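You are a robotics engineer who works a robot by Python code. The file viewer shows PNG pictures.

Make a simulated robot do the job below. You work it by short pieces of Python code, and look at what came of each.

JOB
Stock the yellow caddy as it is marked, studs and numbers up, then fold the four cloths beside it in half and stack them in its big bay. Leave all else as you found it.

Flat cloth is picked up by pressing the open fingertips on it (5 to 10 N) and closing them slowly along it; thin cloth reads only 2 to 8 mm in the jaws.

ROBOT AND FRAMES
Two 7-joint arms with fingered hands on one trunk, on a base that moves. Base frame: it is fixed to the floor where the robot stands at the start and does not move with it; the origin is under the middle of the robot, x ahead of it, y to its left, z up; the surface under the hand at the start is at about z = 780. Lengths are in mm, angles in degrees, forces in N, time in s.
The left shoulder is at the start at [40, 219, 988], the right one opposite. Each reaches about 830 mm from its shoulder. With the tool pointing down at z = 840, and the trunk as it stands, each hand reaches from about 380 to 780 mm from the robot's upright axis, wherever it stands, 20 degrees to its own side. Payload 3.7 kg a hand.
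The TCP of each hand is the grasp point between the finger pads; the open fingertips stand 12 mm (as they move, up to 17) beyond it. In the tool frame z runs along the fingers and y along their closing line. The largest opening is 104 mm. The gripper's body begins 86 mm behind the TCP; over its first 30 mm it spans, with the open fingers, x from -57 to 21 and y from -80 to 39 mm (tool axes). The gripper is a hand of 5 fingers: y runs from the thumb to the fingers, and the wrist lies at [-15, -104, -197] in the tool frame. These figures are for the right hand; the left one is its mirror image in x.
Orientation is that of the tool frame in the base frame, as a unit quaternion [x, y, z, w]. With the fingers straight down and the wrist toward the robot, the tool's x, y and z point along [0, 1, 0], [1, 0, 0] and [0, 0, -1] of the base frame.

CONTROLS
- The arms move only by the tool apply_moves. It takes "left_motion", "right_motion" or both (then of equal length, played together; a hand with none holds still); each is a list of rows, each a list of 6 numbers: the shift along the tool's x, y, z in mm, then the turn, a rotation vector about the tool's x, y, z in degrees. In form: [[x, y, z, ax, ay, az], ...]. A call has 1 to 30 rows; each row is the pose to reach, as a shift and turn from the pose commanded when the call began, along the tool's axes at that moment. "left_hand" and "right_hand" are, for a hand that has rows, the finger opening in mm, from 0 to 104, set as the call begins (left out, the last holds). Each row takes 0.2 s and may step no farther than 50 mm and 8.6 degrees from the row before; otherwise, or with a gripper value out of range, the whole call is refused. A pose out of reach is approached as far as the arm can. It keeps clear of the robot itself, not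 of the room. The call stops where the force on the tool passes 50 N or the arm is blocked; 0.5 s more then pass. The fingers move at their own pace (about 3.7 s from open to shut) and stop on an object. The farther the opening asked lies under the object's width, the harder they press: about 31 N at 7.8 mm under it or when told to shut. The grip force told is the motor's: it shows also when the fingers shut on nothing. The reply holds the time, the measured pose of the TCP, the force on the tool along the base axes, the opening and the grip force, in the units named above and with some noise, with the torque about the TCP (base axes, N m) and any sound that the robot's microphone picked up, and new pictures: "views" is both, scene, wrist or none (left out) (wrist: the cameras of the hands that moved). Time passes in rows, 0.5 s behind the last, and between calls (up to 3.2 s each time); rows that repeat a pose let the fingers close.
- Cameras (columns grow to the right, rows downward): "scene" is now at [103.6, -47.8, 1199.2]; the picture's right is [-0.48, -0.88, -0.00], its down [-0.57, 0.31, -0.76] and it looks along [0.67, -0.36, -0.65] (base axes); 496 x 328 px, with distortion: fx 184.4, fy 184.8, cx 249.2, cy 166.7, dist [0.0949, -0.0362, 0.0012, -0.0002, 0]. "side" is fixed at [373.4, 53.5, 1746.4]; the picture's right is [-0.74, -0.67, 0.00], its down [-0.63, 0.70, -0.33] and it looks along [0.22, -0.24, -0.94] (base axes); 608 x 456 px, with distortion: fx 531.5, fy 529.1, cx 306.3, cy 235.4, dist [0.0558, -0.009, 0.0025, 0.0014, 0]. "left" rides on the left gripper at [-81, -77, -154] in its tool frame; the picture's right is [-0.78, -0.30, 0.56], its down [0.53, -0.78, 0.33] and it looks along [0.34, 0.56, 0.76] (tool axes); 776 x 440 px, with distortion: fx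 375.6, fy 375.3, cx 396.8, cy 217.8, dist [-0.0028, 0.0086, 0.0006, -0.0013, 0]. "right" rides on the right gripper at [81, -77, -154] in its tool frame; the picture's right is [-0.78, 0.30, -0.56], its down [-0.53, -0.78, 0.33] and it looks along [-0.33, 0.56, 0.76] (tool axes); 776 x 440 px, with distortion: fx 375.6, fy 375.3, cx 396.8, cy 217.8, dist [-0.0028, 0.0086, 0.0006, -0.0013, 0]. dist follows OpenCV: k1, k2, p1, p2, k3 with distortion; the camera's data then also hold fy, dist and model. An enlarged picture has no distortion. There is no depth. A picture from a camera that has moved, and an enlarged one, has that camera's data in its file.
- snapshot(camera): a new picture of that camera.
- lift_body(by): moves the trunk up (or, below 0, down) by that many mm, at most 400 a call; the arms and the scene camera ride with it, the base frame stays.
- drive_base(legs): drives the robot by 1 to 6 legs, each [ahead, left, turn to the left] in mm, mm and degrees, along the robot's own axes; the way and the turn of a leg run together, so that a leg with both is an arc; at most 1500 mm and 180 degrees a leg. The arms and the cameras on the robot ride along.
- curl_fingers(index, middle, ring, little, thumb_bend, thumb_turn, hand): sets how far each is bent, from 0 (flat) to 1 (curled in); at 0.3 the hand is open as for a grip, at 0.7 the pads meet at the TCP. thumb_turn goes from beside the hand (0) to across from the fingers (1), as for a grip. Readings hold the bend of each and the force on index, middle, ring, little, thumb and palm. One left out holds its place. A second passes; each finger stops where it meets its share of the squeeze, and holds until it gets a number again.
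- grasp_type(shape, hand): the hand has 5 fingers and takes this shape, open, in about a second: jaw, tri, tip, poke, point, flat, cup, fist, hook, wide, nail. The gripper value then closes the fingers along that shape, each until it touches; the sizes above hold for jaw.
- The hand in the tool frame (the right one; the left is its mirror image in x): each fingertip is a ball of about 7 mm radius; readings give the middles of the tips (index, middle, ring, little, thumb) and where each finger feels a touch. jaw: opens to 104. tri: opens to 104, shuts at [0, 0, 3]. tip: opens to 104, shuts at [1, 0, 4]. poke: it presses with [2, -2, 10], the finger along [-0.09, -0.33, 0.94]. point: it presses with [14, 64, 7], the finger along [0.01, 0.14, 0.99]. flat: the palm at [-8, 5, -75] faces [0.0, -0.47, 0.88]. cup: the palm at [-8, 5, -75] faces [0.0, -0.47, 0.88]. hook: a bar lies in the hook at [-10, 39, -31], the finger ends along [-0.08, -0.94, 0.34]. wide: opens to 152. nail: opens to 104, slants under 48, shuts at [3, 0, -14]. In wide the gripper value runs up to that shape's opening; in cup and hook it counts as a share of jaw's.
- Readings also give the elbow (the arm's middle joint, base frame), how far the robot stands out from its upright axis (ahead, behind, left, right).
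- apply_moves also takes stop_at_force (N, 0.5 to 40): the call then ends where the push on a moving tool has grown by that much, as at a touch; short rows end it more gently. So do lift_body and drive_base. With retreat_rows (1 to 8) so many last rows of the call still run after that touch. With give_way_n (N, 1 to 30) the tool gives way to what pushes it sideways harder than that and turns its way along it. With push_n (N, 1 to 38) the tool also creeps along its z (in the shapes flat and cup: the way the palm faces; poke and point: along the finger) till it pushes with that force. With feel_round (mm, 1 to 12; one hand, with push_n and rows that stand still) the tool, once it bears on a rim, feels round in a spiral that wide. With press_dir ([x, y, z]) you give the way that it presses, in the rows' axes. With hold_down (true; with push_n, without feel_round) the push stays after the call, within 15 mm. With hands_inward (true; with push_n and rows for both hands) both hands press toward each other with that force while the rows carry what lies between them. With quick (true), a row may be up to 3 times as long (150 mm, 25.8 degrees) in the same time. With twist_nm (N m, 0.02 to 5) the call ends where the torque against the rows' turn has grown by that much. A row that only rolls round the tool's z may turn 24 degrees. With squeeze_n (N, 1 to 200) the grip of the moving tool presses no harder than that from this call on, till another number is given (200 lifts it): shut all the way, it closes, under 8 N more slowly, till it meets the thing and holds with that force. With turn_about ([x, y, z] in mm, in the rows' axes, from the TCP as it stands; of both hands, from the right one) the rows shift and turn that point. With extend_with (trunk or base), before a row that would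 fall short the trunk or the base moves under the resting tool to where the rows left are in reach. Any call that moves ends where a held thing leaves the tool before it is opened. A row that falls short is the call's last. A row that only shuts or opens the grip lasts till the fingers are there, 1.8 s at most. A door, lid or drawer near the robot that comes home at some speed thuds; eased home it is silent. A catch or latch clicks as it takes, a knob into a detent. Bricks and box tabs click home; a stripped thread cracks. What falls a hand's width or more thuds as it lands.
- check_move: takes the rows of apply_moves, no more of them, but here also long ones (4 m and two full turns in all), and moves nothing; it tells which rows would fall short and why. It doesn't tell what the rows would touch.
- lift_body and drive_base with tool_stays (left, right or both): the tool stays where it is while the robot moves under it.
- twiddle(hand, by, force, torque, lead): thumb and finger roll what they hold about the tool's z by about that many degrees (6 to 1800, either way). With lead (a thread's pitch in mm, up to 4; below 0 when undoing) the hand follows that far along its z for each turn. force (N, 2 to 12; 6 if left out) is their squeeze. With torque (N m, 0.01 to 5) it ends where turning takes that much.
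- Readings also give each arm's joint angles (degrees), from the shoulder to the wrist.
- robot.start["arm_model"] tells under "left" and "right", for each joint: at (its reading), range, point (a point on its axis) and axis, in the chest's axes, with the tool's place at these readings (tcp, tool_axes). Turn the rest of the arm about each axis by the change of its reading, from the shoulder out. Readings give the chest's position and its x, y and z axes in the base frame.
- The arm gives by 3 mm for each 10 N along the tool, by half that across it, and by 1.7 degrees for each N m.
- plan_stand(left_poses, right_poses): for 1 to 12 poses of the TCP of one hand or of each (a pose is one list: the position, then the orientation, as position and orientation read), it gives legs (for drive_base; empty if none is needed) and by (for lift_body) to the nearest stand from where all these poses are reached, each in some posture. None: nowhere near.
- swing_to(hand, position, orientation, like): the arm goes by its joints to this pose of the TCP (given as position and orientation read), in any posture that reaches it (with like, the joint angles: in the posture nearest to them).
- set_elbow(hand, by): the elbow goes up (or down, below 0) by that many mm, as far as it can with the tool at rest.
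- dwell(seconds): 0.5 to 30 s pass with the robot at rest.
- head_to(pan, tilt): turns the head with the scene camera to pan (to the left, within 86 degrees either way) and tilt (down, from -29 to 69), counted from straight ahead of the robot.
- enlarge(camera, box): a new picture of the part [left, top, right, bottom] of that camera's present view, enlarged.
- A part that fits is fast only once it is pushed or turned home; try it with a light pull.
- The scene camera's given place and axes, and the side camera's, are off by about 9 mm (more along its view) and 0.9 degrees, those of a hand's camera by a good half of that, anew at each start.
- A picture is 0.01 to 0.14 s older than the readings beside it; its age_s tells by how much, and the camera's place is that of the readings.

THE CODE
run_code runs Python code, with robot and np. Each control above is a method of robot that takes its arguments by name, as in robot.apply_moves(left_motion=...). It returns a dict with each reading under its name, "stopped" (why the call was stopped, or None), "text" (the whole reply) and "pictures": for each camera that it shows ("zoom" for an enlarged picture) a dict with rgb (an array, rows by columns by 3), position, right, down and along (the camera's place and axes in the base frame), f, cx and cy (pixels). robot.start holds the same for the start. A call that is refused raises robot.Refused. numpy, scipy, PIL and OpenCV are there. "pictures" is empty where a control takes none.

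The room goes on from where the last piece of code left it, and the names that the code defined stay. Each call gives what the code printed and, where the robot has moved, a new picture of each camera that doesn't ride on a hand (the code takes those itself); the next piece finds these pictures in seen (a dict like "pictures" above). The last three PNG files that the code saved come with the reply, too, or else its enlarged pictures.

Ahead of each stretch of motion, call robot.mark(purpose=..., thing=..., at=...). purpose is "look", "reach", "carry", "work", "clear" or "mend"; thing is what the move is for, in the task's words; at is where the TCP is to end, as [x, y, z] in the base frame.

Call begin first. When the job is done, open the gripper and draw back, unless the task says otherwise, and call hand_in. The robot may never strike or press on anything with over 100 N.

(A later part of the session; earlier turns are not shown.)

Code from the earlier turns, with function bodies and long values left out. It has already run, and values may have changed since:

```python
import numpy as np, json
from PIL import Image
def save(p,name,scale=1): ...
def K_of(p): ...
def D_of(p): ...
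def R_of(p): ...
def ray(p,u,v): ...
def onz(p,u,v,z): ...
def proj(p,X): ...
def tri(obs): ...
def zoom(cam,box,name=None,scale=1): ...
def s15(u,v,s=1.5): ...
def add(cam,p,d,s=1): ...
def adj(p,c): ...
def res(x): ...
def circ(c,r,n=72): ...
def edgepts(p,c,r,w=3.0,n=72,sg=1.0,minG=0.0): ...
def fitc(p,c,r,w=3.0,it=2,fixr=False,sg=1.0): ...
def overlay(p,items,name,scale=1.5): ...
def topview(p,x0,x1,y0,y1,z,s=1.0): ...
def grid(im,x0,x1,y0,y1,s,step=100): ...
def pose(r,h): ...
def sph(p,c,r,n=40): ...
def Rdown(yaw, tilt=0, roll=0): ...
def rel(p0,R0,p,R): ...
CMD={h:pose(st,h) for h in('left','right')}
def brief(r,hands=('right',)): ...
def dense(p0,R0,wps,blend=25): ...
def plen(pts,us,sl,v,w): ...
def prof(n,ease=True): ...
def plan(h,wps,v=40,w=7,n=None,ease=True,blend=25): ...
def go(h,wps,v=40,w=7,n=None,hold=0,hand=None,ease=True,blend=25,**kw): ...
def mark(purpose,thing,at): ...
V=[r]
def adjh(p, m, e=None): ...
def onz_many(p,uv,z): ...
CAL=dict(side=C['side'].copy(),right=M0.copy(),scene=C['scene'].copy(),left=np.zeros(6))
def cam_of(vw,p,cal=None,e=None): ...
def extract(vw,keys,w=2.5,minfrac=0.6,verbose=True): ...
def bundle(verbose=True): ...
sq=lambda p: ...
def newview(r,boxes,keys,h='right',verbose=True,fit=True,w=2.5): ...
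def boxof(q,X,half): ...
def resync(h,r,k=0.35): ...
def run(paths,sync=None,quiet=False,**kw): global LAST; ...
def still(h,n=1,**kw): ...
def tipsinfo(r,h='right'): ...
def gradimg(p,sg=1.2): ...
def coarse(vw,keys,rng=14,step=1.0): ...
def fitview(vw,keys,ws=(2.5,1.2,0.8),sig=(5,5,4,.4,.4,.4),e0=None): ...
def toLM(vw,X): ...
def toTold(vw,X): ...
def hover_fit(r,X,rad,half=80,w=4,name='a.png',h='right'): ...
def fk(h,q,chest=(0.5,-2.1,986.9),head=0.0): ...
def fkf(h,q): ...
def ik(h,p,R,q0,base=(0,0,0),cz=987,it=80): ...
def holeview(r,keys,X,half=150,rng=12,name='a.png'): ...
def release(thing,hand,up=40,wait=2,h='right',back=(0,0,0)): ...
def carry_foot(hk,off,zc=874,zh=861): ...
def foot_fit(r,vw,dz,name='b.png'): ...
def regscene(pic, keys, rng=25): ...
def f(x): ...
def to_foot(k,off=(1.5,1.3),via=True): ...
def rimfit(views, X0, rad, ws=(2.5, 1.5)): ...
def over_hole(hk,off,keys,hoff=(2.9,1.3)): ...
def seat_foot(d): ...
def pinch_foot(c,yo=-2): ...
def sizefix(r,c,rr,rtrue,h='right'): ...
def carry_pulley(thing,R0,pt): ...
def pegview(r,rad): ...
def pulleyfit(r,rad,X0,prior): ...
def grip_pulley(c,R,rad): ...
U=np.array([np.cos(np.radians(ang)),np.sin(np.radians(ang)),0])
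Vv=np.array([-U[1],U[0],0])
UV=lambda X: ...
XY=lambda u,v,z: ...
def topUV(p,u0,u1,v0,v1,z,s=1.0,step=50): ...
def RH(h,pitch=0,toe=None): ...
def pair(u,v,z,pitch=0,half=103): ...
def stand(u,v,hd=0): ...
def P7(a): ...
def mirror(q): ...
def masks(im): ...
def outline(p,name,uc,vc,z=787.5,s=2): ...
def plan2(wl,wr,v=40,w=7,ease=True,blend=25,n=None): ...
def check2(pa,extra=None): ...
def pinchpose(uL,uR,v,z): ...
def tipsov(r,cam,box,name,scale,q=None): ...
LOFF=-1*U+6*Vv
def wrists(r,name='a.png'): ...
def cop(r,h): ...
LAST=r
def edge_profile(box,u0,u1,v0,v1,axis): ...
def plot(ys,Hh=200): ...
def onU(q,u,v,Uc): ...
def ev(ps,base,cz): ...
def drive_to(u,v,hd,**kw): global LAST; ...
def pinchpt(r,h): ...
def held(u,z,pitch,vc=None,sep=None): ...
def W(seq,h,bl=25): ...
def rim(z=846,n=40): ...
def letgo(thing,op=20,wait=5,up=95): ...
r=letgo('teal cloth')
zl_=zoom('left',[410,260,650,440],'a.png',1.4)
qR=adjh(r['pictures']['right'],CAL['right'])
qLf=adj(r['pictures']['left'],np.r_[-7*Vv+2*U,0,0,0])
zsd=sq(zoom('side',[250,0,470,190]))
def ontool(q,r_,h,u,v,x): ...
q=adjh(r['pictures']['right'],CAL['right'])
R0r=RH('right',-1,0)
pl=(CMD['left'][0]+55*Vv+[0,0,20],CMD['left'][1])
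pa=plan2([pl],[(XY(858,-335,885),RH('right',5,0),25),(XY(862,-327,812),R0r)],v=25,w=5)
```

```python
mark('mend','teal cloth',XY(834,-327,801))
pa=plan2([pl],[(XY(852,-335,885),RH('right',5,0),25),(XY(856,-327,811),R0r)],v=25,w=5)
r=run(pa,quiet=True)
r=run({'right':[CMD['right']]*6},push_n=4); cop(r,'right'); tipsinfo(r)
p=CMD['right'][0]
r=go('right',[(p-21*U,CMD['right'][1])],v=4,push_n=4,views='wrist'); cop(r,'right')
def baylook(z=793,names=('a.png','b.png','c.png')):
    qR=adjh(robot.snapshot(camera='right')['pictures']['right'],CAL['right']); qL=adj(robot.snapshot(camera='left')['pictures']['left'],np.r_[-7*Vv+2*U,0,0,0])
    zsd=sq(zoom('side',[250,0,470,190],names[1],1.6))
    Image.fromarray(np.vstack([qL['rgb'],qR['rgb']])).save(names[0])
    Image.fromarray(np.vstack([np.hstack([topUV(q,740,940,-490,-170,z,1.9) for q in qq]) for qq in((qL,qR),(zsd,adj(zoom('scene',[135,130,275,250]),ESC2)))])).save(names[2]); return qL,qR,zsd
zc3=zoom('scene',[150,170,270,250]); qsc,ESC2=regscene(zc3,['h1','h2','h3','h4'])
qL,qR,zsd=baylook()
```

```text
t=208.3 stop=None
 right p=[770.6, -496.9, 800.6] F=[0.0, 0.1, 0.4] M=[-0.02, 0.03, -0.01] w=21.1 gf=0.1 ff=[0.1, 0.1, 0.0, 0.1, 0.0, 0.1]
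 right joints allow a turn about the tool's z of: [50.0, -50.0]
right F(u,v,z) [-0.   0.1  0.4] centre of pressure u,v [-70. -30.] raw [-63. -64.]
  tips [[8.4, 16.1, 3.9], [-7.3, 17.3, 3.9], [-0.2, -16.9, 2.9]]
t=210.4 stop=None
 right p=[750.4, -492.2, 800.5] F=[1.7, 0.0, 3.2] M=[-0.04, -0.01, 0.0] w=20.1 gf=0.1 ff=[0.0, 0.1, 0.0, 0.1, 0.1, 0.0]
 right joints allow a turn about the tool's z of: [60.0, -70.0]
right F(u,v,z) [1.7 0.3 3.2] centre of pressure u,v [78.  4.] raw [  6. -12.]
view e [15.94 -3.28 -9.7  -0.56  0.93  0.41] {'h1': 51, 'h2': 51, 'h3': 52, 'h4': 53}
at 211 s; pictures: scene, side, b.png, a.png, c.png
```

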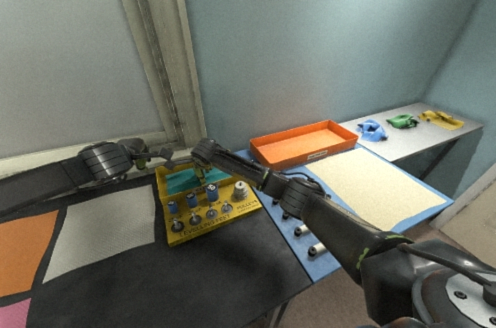

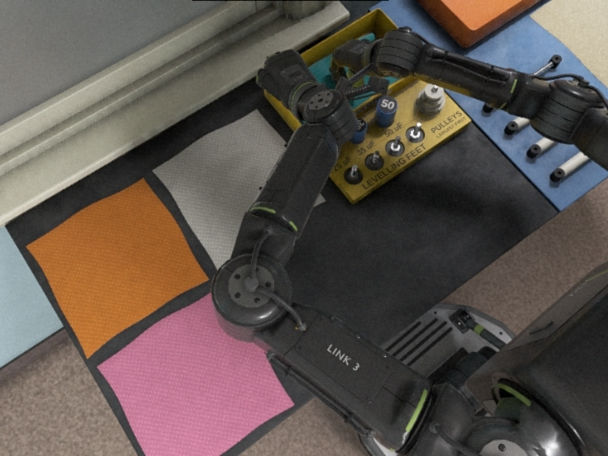

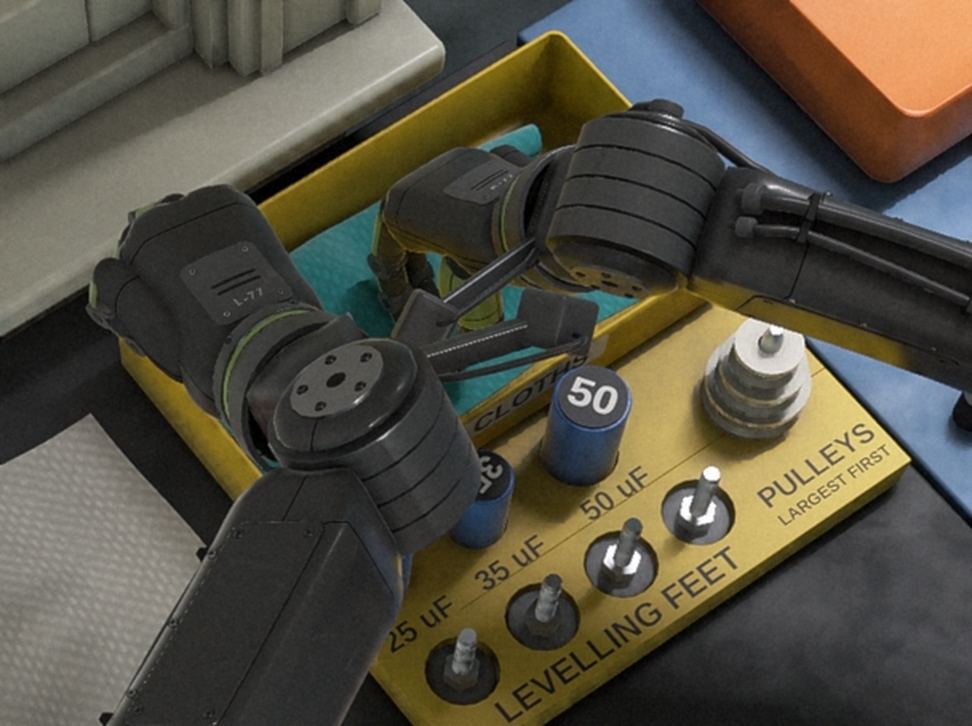

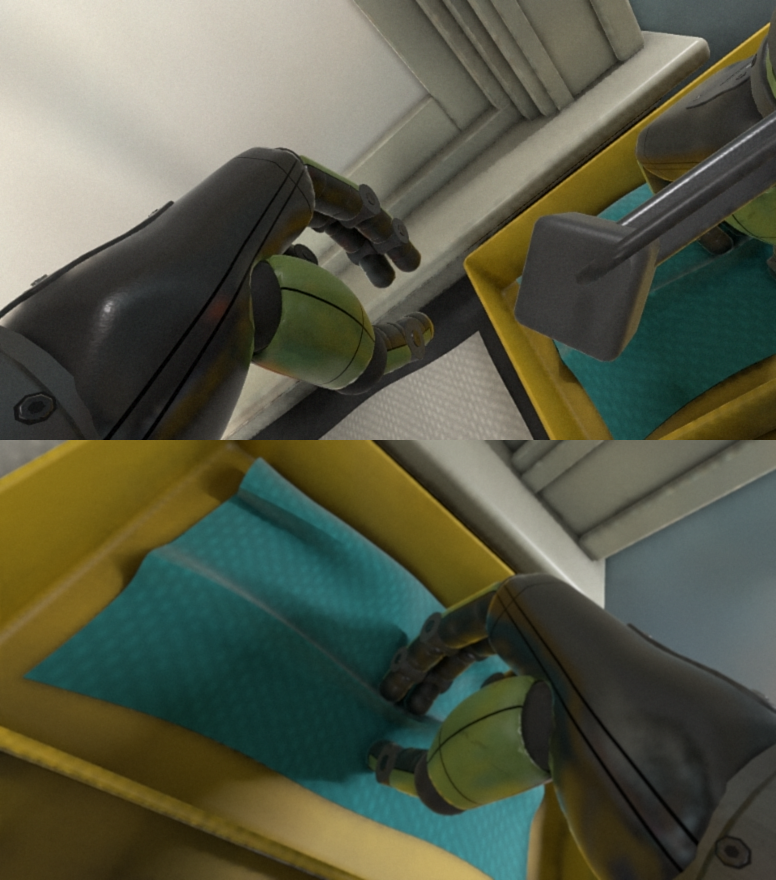

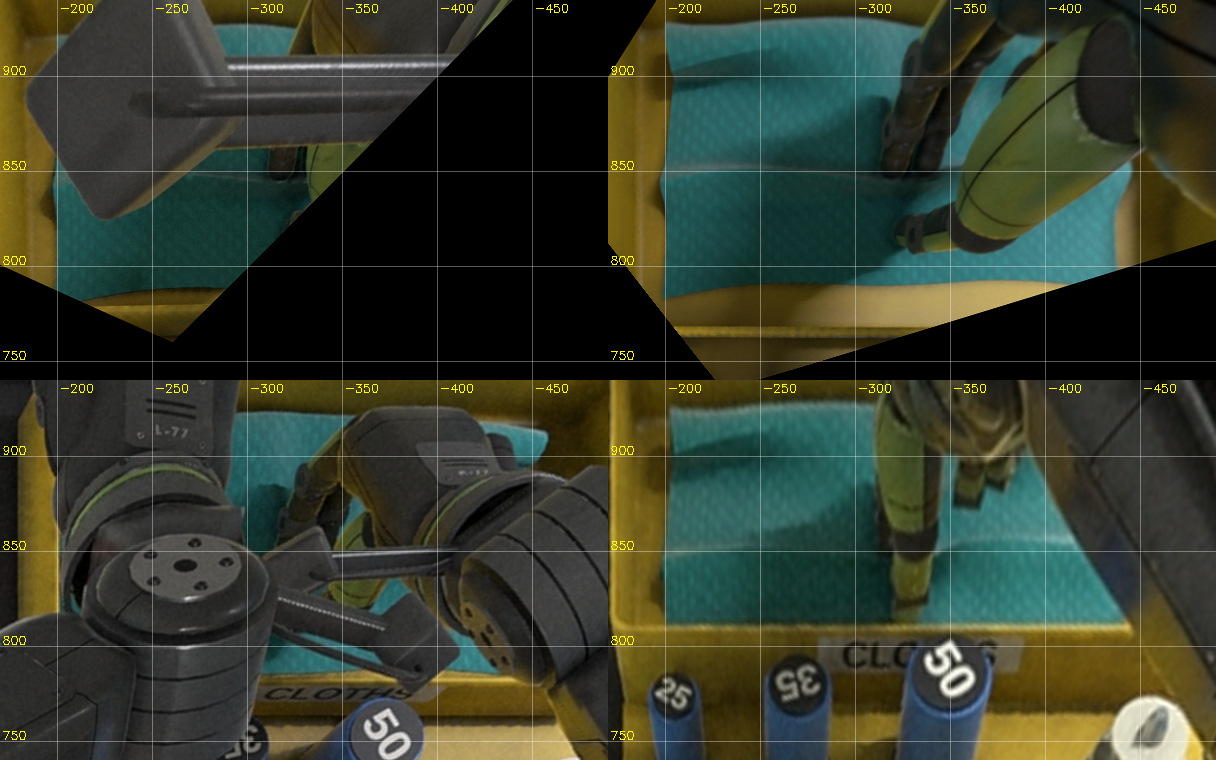

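```python
p=CMD['right'][0]; print(UV(p)); mark('mend','teal cloth',p+31*U)
r=go('right',[(p+31*U,CMD['right'][1])],v=5,push_n=3.5); cop(r,'right'); print(UV(CMD['right'][0]))
qL,qR,zsd=baylook()
```

```text
[ 835.64 -327.21  800.5 ]
t=213.1 stop=None
 right p=[779.1, -498.2, 800.4] F=[-1.6, 0.6, 3.0] M=[-0.03, -0.02, -0.01] w=20.5 gf=0.1 ff=[0.0, 0.0, 0.0, 0.1, 0.0, 0.0]
 right joints allow a turn about the tool's z of: [50.0, -50.0]
right F(u,v,z) [-1.7  0.3  3. ] centre of pressure u,v [-70.   4.] raw [ 9. -8.]
[ 864.96 -327.18  800.4 ]
at 213 s; pictures: scene, side, b.png, a.png, c.png
```

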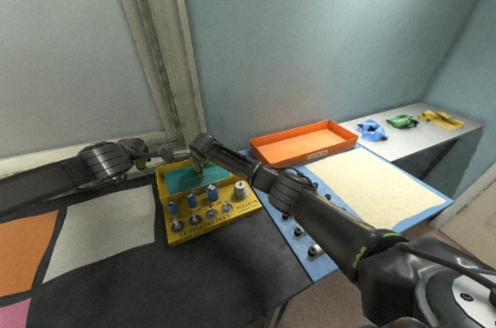

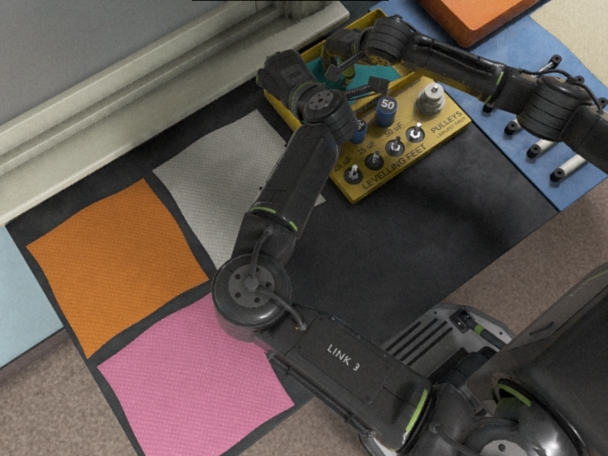

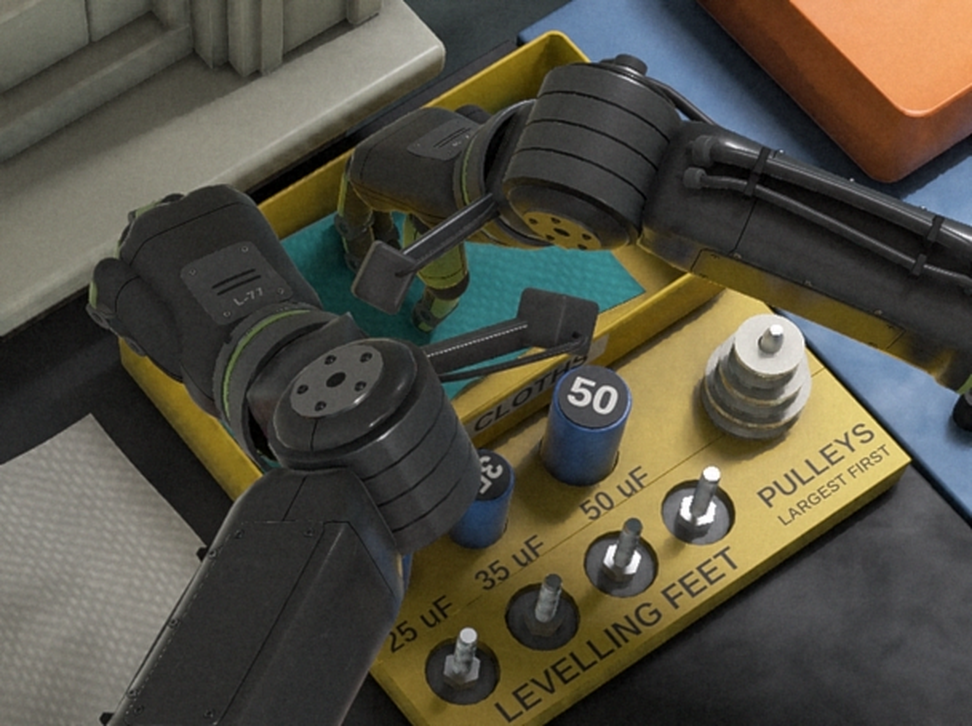

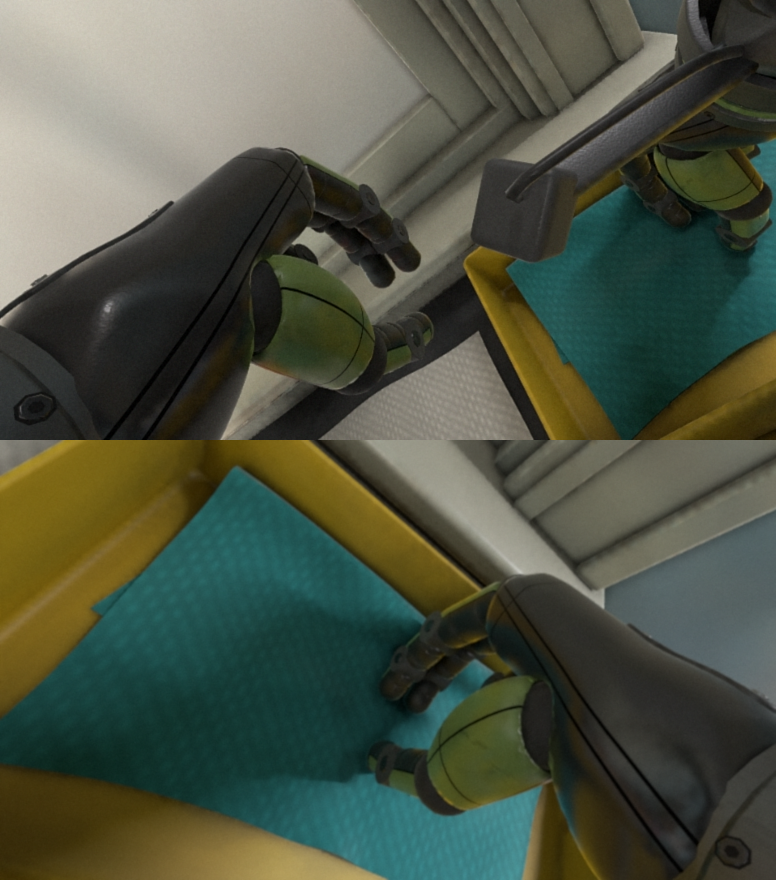

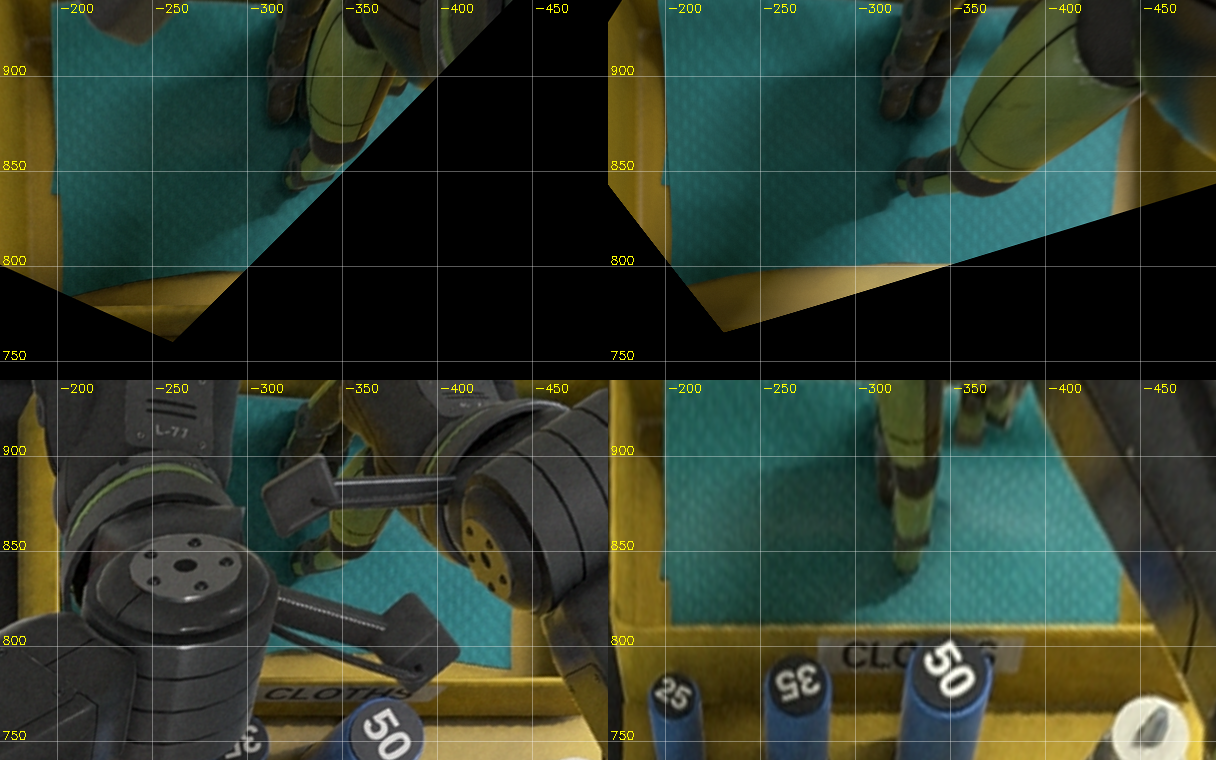

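```python
qL,qR,zsd=baylook(793)
print({h:UV(CMD[h][0]).round(1) for h in CMD})
print(LAST['text'])
```

```text
{'left': array([ 832. , -163.8,  935.5]), 'right': array([ 865. , -327.2,  800.4])}
time: 213.1
left_position: [780.1, -331.5, 935.6]
left_orientation: [0.798, 0.571, 0.128, 0.143]
left_ft_force: [0.2, 0.3, 0.1]
left_moment: [-0.03, 0.04, -0.04]
left_grip_width: 19.8
left_grip_force: 0.0
left_shape: tri
left_bend: [0.62, 0.63, 0.95, 0.96, 0.62, 1.0]
left_finger forces: [0.0, 0.1, 0.0, 0.0, 0.0, 0.0]
left_fingertips: [[-8.3, 17.5, 3.5], [8.7, 17.1, 4.0], [25.8, -7.6, -56.7], [36.1, -7.7, -61.9], [0.0, -18.4, 3.7]]
left_joint angles: [91.0, 20.6, -98.2, 83.0, -145.8, 55.7, -105.5]
left_elbow: [505.8, 0.0, 1119.9]
right_position: [779.1, -498.2, 800.4]
right_orientation: [0.777, 0.629, -0.006, -0.005]
right_ft_force: [-1.6, 0.6, 3.0]
right_moment: [-0.03, -0.02, -0.01]
right_grip_width: 20.5
right_grip_force: 0.1
right_shape: tri
right_bend: [0.62, 0.61, 0.95, 0.96, 0.62, 1.0]
right_finger forces: [0.0, 0.0, 0.0, 0.1, 0.0, 0.0]
right_fingertips: [[9.6, 17.0, 3.8], [-9.0, 17.7, 3.8], [-25.0, -6.5, -55.2], [-36.5, -8.2, -62.1], [-0.2, -16.9, 2.9]]
right_joint angles: [62.8, 13.1, -52.7, 53.1, 30.4, -65.2, 35.5]
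right_elbow: [394.1, -576.9, 985.0]
right joints allow a turn about the tool's z of: [50.0, -50.0]
trunk travel left (down, up): [-354.0, 117.0]
robot x, y, heading: [114.1, -252.5, -9.2]
stands out: [750.0, 370.0, 380.0, 350.0]
chest position: [120.6, -255.0, 1116.9]
chest axes: [[0.9876, -0.1567, -0.0025], [0.1567, 0.9876, 0.0001], [0.0025, -0.0005, 1.0]]
head pan, tilt: [-28.6, 40.5]
at 213 s; pictures: b.png, a.png, c.png
```

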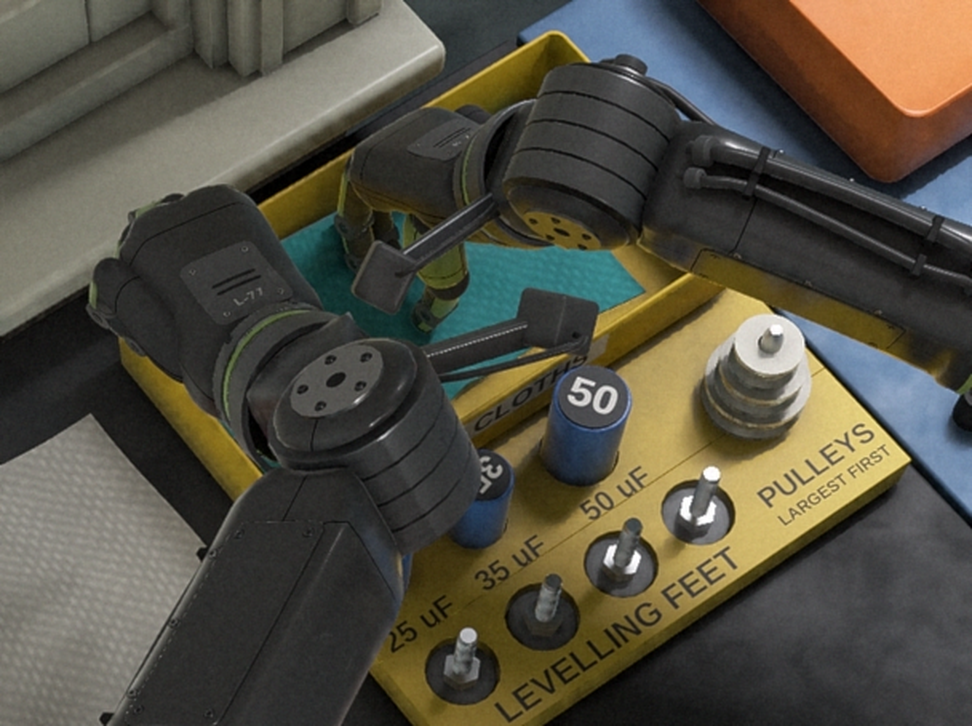

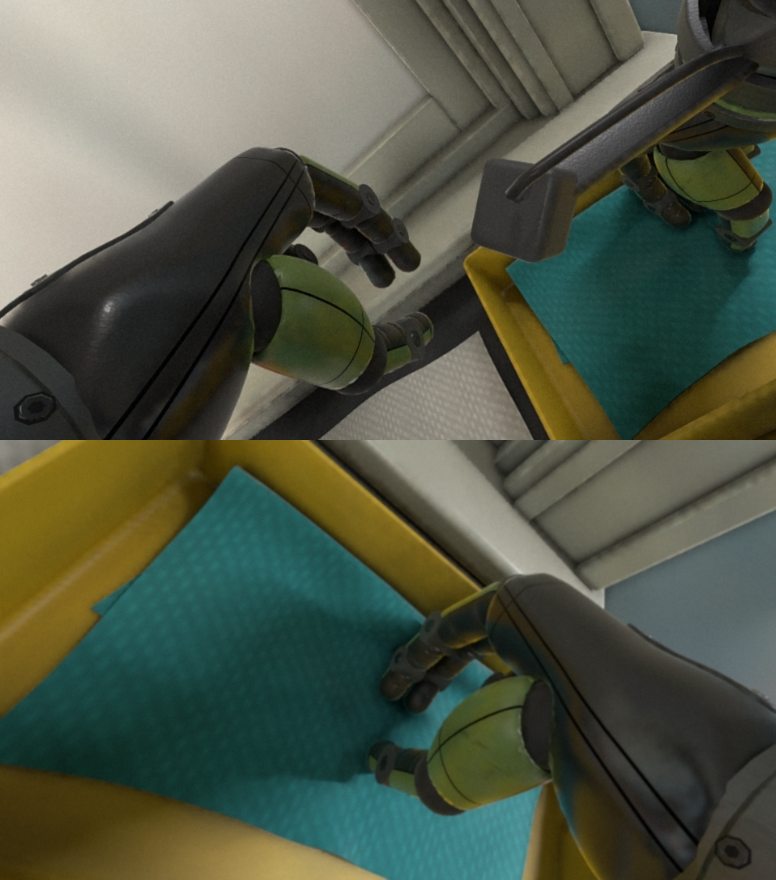

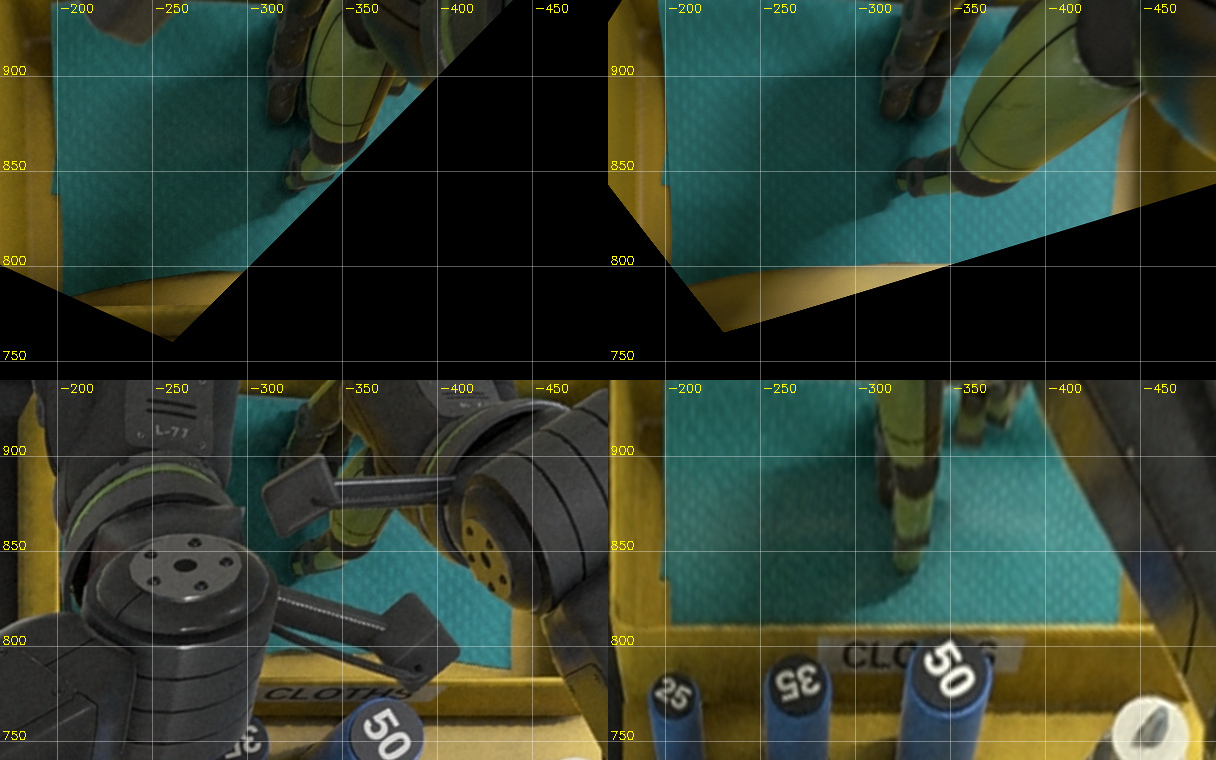

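```python
TH=np.array([0,-8,3.])
def tp(u,z,pitch,toe=20,vl=-238,vr=-408,ur=None,pt=None):
    pt=TH if pt is None else pt; o={}
    for h,v,off,uu in(('left',vl,LOFF+[0,0,-1.5],u),('right',vr,np.array([1.2,1.5,0]),u if ur is None else ur)):
        R=RH(h,pitch,toe); o[h]=(XY(uu,v,z)+off-R.apply(pt),R)
    return o
def camgap(pa):
    g=[]
    for (pl,Rl),(pr,Rr) in zip(pa['left'],pa['right']):
        cl=pl+Rl.apply([-81,-77,-154])-7*Vv; cr=pr+Rr.apply([81,-77,-154])
        bl=[pl+Rl.apply(x)-7*Vv for x in([0,-8,0],[0,20,-50],[15,0,-100],[15,-40,-140],[15,-104,-197])]
        br=[pr+Rr.apply(x) for x in([0,-8,0],[0,20,-50],[-15,0,-100],[-15,-40,-140],[-15,-104,-197])]
        g.append((round(np.linalg.norm(cl-cr)),round(min(np.linalg.norm(cl-b) for b in br)),round(min(np.linalg.norm(cr-b) for b in bl))))
    print(g)
pr,Rr=CMD['right']
s1=tp(854,880,16); s2=tp(856,830,16); s3=tp(856,812,16)
wr=[(pr+[0,0,22]-3*U,Rr,15),(tp(856,826,16)['right'][0],s2['right'][1],15),s3['right']]
wl=[(tp(850,905,18,vl=-228)['left'][0],s1['left'][1],25),(s1['left'][0]+[0,0,-15],s1['left'][1],20),s3['left']]
pa=plan2(wl,wr,n=12)
camgap(pa); print([UV(p).round() for p,R in pa['left']]); print([UV(p).round() for p,R in pa['right']])
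e1=tp(856,796,16); e2=tp(898,796,24); e3=tp(846,793,2); e4=tp(802,793,0)
check2({h:pa[h]+[e[h] for e in(e1,e2,e3,e4)] for h in pa})
```

```text
[(124, 124, 84), (110, 114, 79), (98, 109, 85), (87, 108, 96), (78, 111, 106), (67, 114, 113), (54, 121, 116), (46, 132, 125), (48, 147, 137), (57, 153, 149), (62, 157, 155), (62, 157, 155)]
[array([ 834., -169.,  933.]), array([ 838., -179.,  929.]), array([ 843., -192.,  923.]), array([ 848., -205.,  917.]), array([ 852., -216.,  911.]), array([ 855., -225.,  901.]), array([ 858., -231.,  884.]), array([ 859., -234.,  867.]), array([ 860., -235.,  850.]), array([ 861., -235.,  833.]), array([ 861., -235.,  821.]), array([ 861., -235.,  815.])]
[array([ 864., -327.,  808.]), array([ 862., -331.,  821.]), array([ 862., -337.,  823.]), array([ 862., -346.,  824.]), array([ 862., -355.,  826.]), array([ 863., -364.,  827.]), array([ 863., -374.,  828.]), array([ 863., -383.,  829.]), array([ 863., -392.,  830.]), array([ 863., -399.,  830.]), array([ 863., -404.,  823.]), array([ 863., -404.,  817.])]
every row is in reach
left fingertips at the last pose, as now bent (base frame): [[753.0, -413.0, 791.0], [762.0, -398.0, 791.0], [750.0, -372.0, 851.0], [755.0, -362.0, 857.0], [728.0, -387.0, 792.0]]
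right fingertips at the last pose, as now bent (base frame): [[726.0, -551.0, 790.0], [730.0, -569.0, 790.0], [707.0, -588.0, 849.0], [708.0, -599.0, 856.0], [693.0, -565.0, 791.0]]
at 213 s; pictures: scene, side
```

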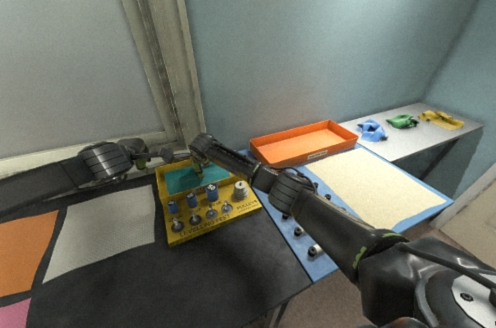

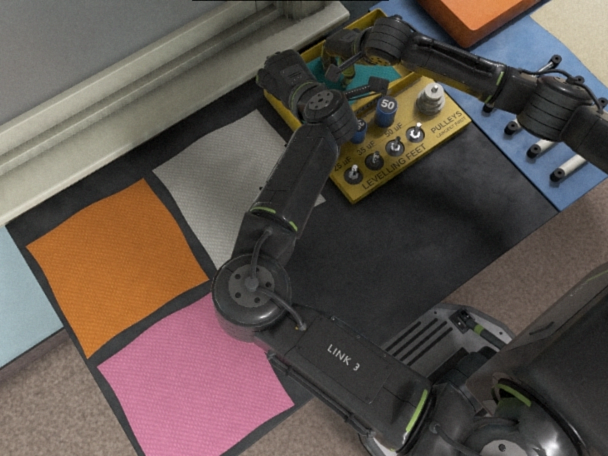

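```python
T2=24
s1=tp(854,880,16,T2); s2=tp(856,826,16,T2); s3=tp(856,810,16,T2)
wr=[(pr+[0,0,22]-3*U,Rr,15),(s2['right'][0],s2['right'][1],12),s3['right']]
wl=[(tp(850,908,18,T2,vl=-228)['left'][0],s1['left'][1],25),(s1['left'][0]+[0,0,-15],s1['left'][1],20),s3['left']]
par=plan('right',wr,n=9); pal=plan('left',wl,n=12)
pa={'left':pal,'right':par+[par[-1]]*3}
camgap(pa)
mark('mend','teal cloth',s3['right'][0])
r=run(pa,left_hand=0,right_hand=0,views='wrist'); tipsinfo(r,'left'); tipsinfo(r,'right')
_=baylook(793)
```

```text
[(122, 123, 84), (107, 120, 87), (96, 125, 102), (90, 134, 119), (89, 145, 136), (95, 161, 154), (93, 171, 170), (91, 174, 174), (85, 170, 170), (78, 167, 166), (76, 166, 165), (75, 167, 165)]
t=216.8 stop=None
 left p=[795.2, -407.9, 813.5] F=[0.5, 0.2, 0.3] M=[-0.01, 0.09, -0.04] w=0.0 gf=3.5 ff=[0.1, 0.1, 0.0, 0.0, 0.1, 0.0]
 right p=[762.3, -572.2, 812.6] F=[0.3, -0.1, 0.1] M=[0.01, 0.05, 0.01] w=0.0 gf=3.4 ff=[0.0, 0.0, 0.1, 0.0, 0.0, 0.0]
 left joints allow a turn about the tool's z of: [10.0, -60.0] | right joints allow a turn about the tool's z of: [110.0, -60.0]
  tips [[-9.2, 3.4, 4.3], [8.2, 3.0, 4.3], [0.3, -5.7, 2.0]]
  tips [[8.2, 1.2, 3.0], [-7.7, 3.0, 3.2], [-1.1, -7.3, 3.3]]
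at 219 s; pictures: scene, side, b.png, a.png, c.png
```

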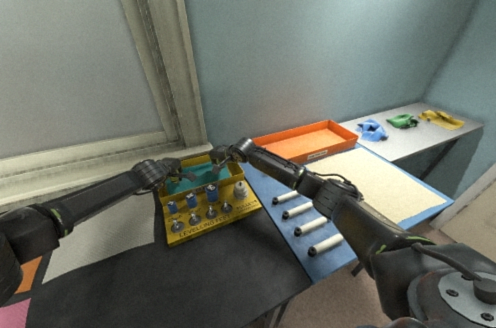

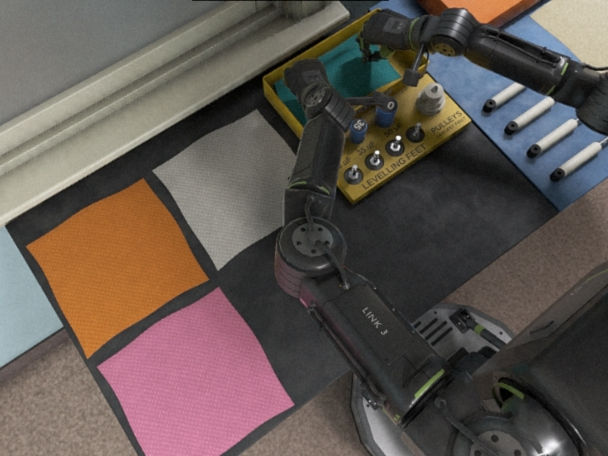

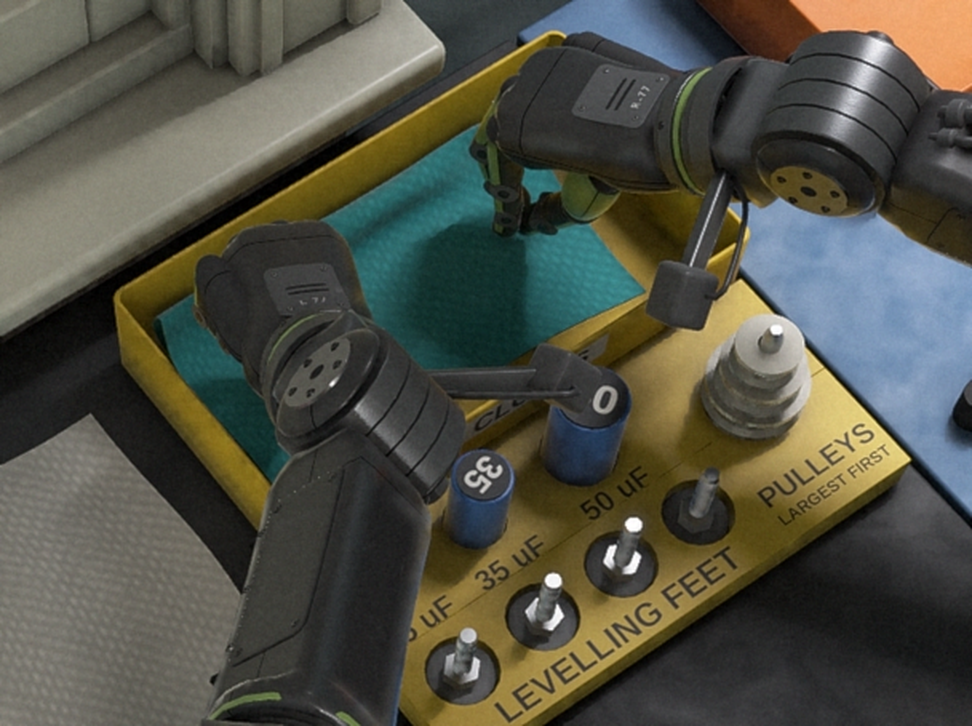

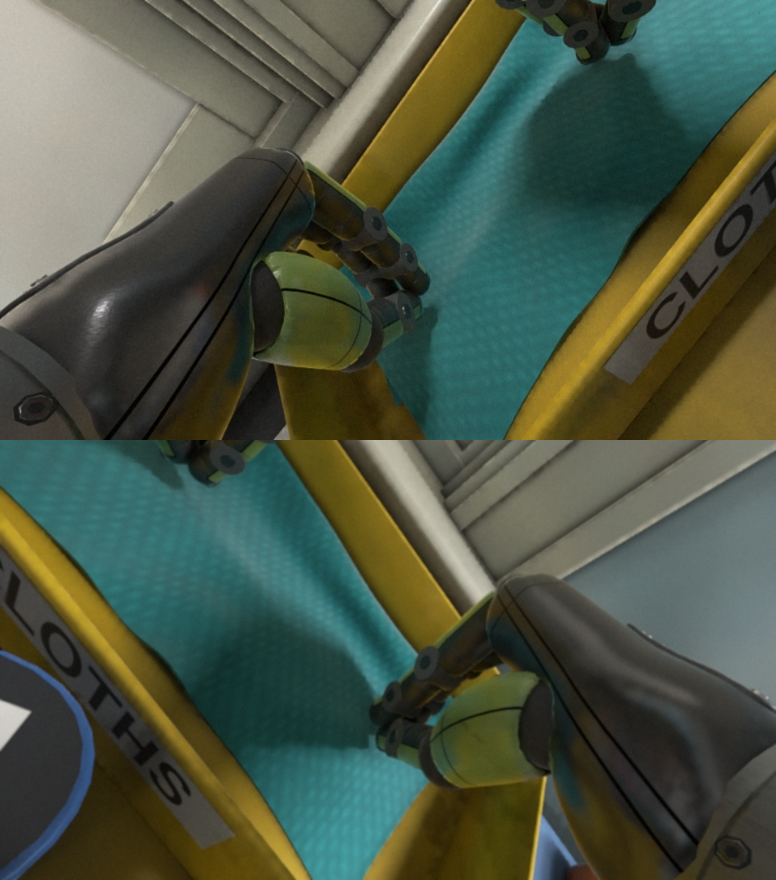

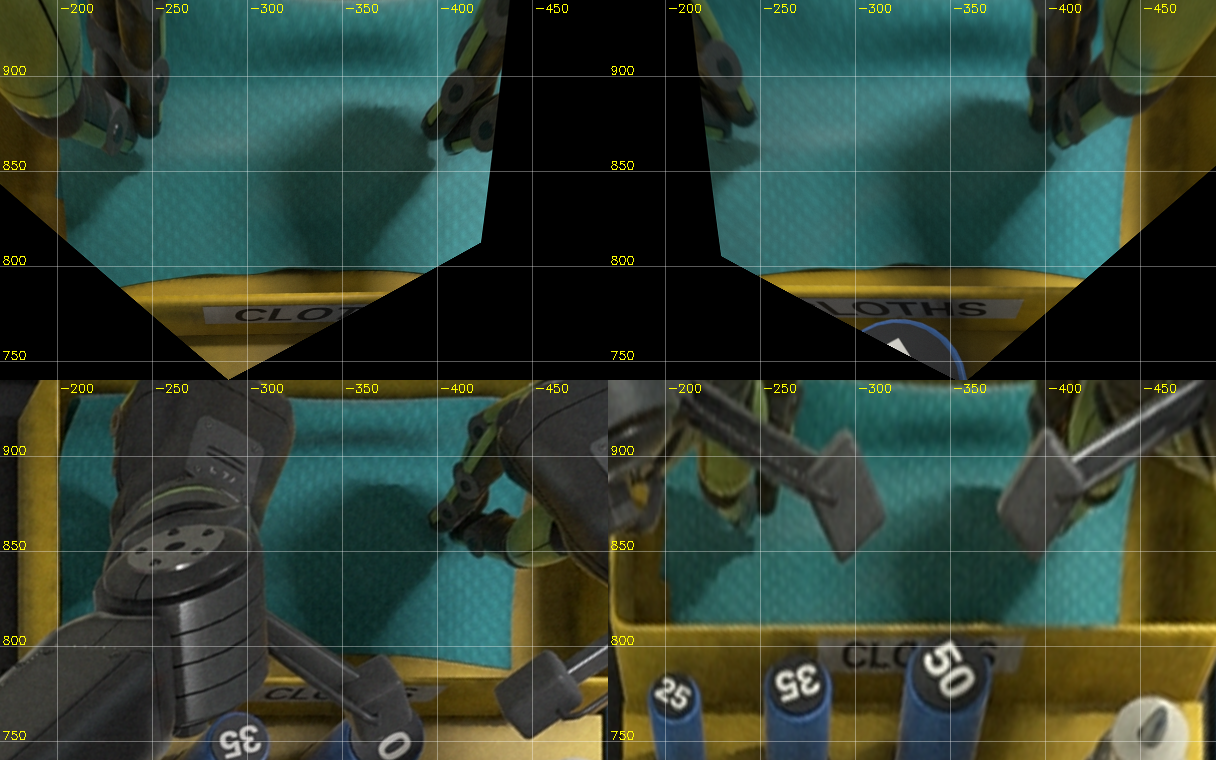

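```python
c1=tp(855,798.5,16,T2); c2=tp(895,797,24,T2)
check2({h:[c1[h],c2[h],tp(846,793,2,T2)[h],tp(802,793,0,T2)[h]] for h in c1})
pa={}
for h in('left','right'):
    keep=CMD[h]; a=plan(h,[c1[h]],n=2); CMD[h]=c1[h]
    b=plan(h,[tp(895,798.5,24,T2)[h]],n=9); CMD[h]=keep
    pa[h]=a+[c1[h]]*3+b
mark('mend','teal cloth',c2['right'][0])
r=run(pa,push_n=3,views='wrist')
print({h:UV(CMD[h][0]).round(1) for h in CMD})
_=baylook(793)
```

```text
every row is in reach
left fingertips at the last pose, as now bent (base frame): [[739.0, -405.0, 791.0], [749.0, -392.0, 791.0], [752.0, -373.0, 856.0], [758.0, -362.0, 862.0], [737.0, -393.0, 793.0]]
right fingertips at the last pose, as now bent (base frame): [[709.0, -553.0, 792.0], [715.0, -569.0, 792.0], [709.0, -587.0, 854.0], [711.0, -598.0, 860.0], [703.0, -564.0, 793.0]]
t=224.9 stop=None
 left p=[832.6, -415.3, 798.0] F=[0.5, 0.7, 1.0] M=[-0.05, 0.05, -0.04] w=0.0 gf=18.0 ff=[0.0, 0.1, 0.1, 0.1, 0.1, 0.0]
 right p=[799.4, -579.3, 803.4] F=[-5.1, 1.2, 3.0] M=[-0.01, -0.01, -0.03] w=0.0 gf=17.9 ff=[0.1, 0.1, 0.0, 0.0, 0.0, 0.0]
 left joints allow a turn about the tool's z of: [0.0, -40.0] | right joints allow a turn about the tool's z of: [100.0, -10.0]
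{'left': array([ 900.3, -235. ,  798. ]), 'right': array([ 901.5, -402.4,  803.4])}
at 228 s; pictures: scene, side, b.png, a.png, c.png
```

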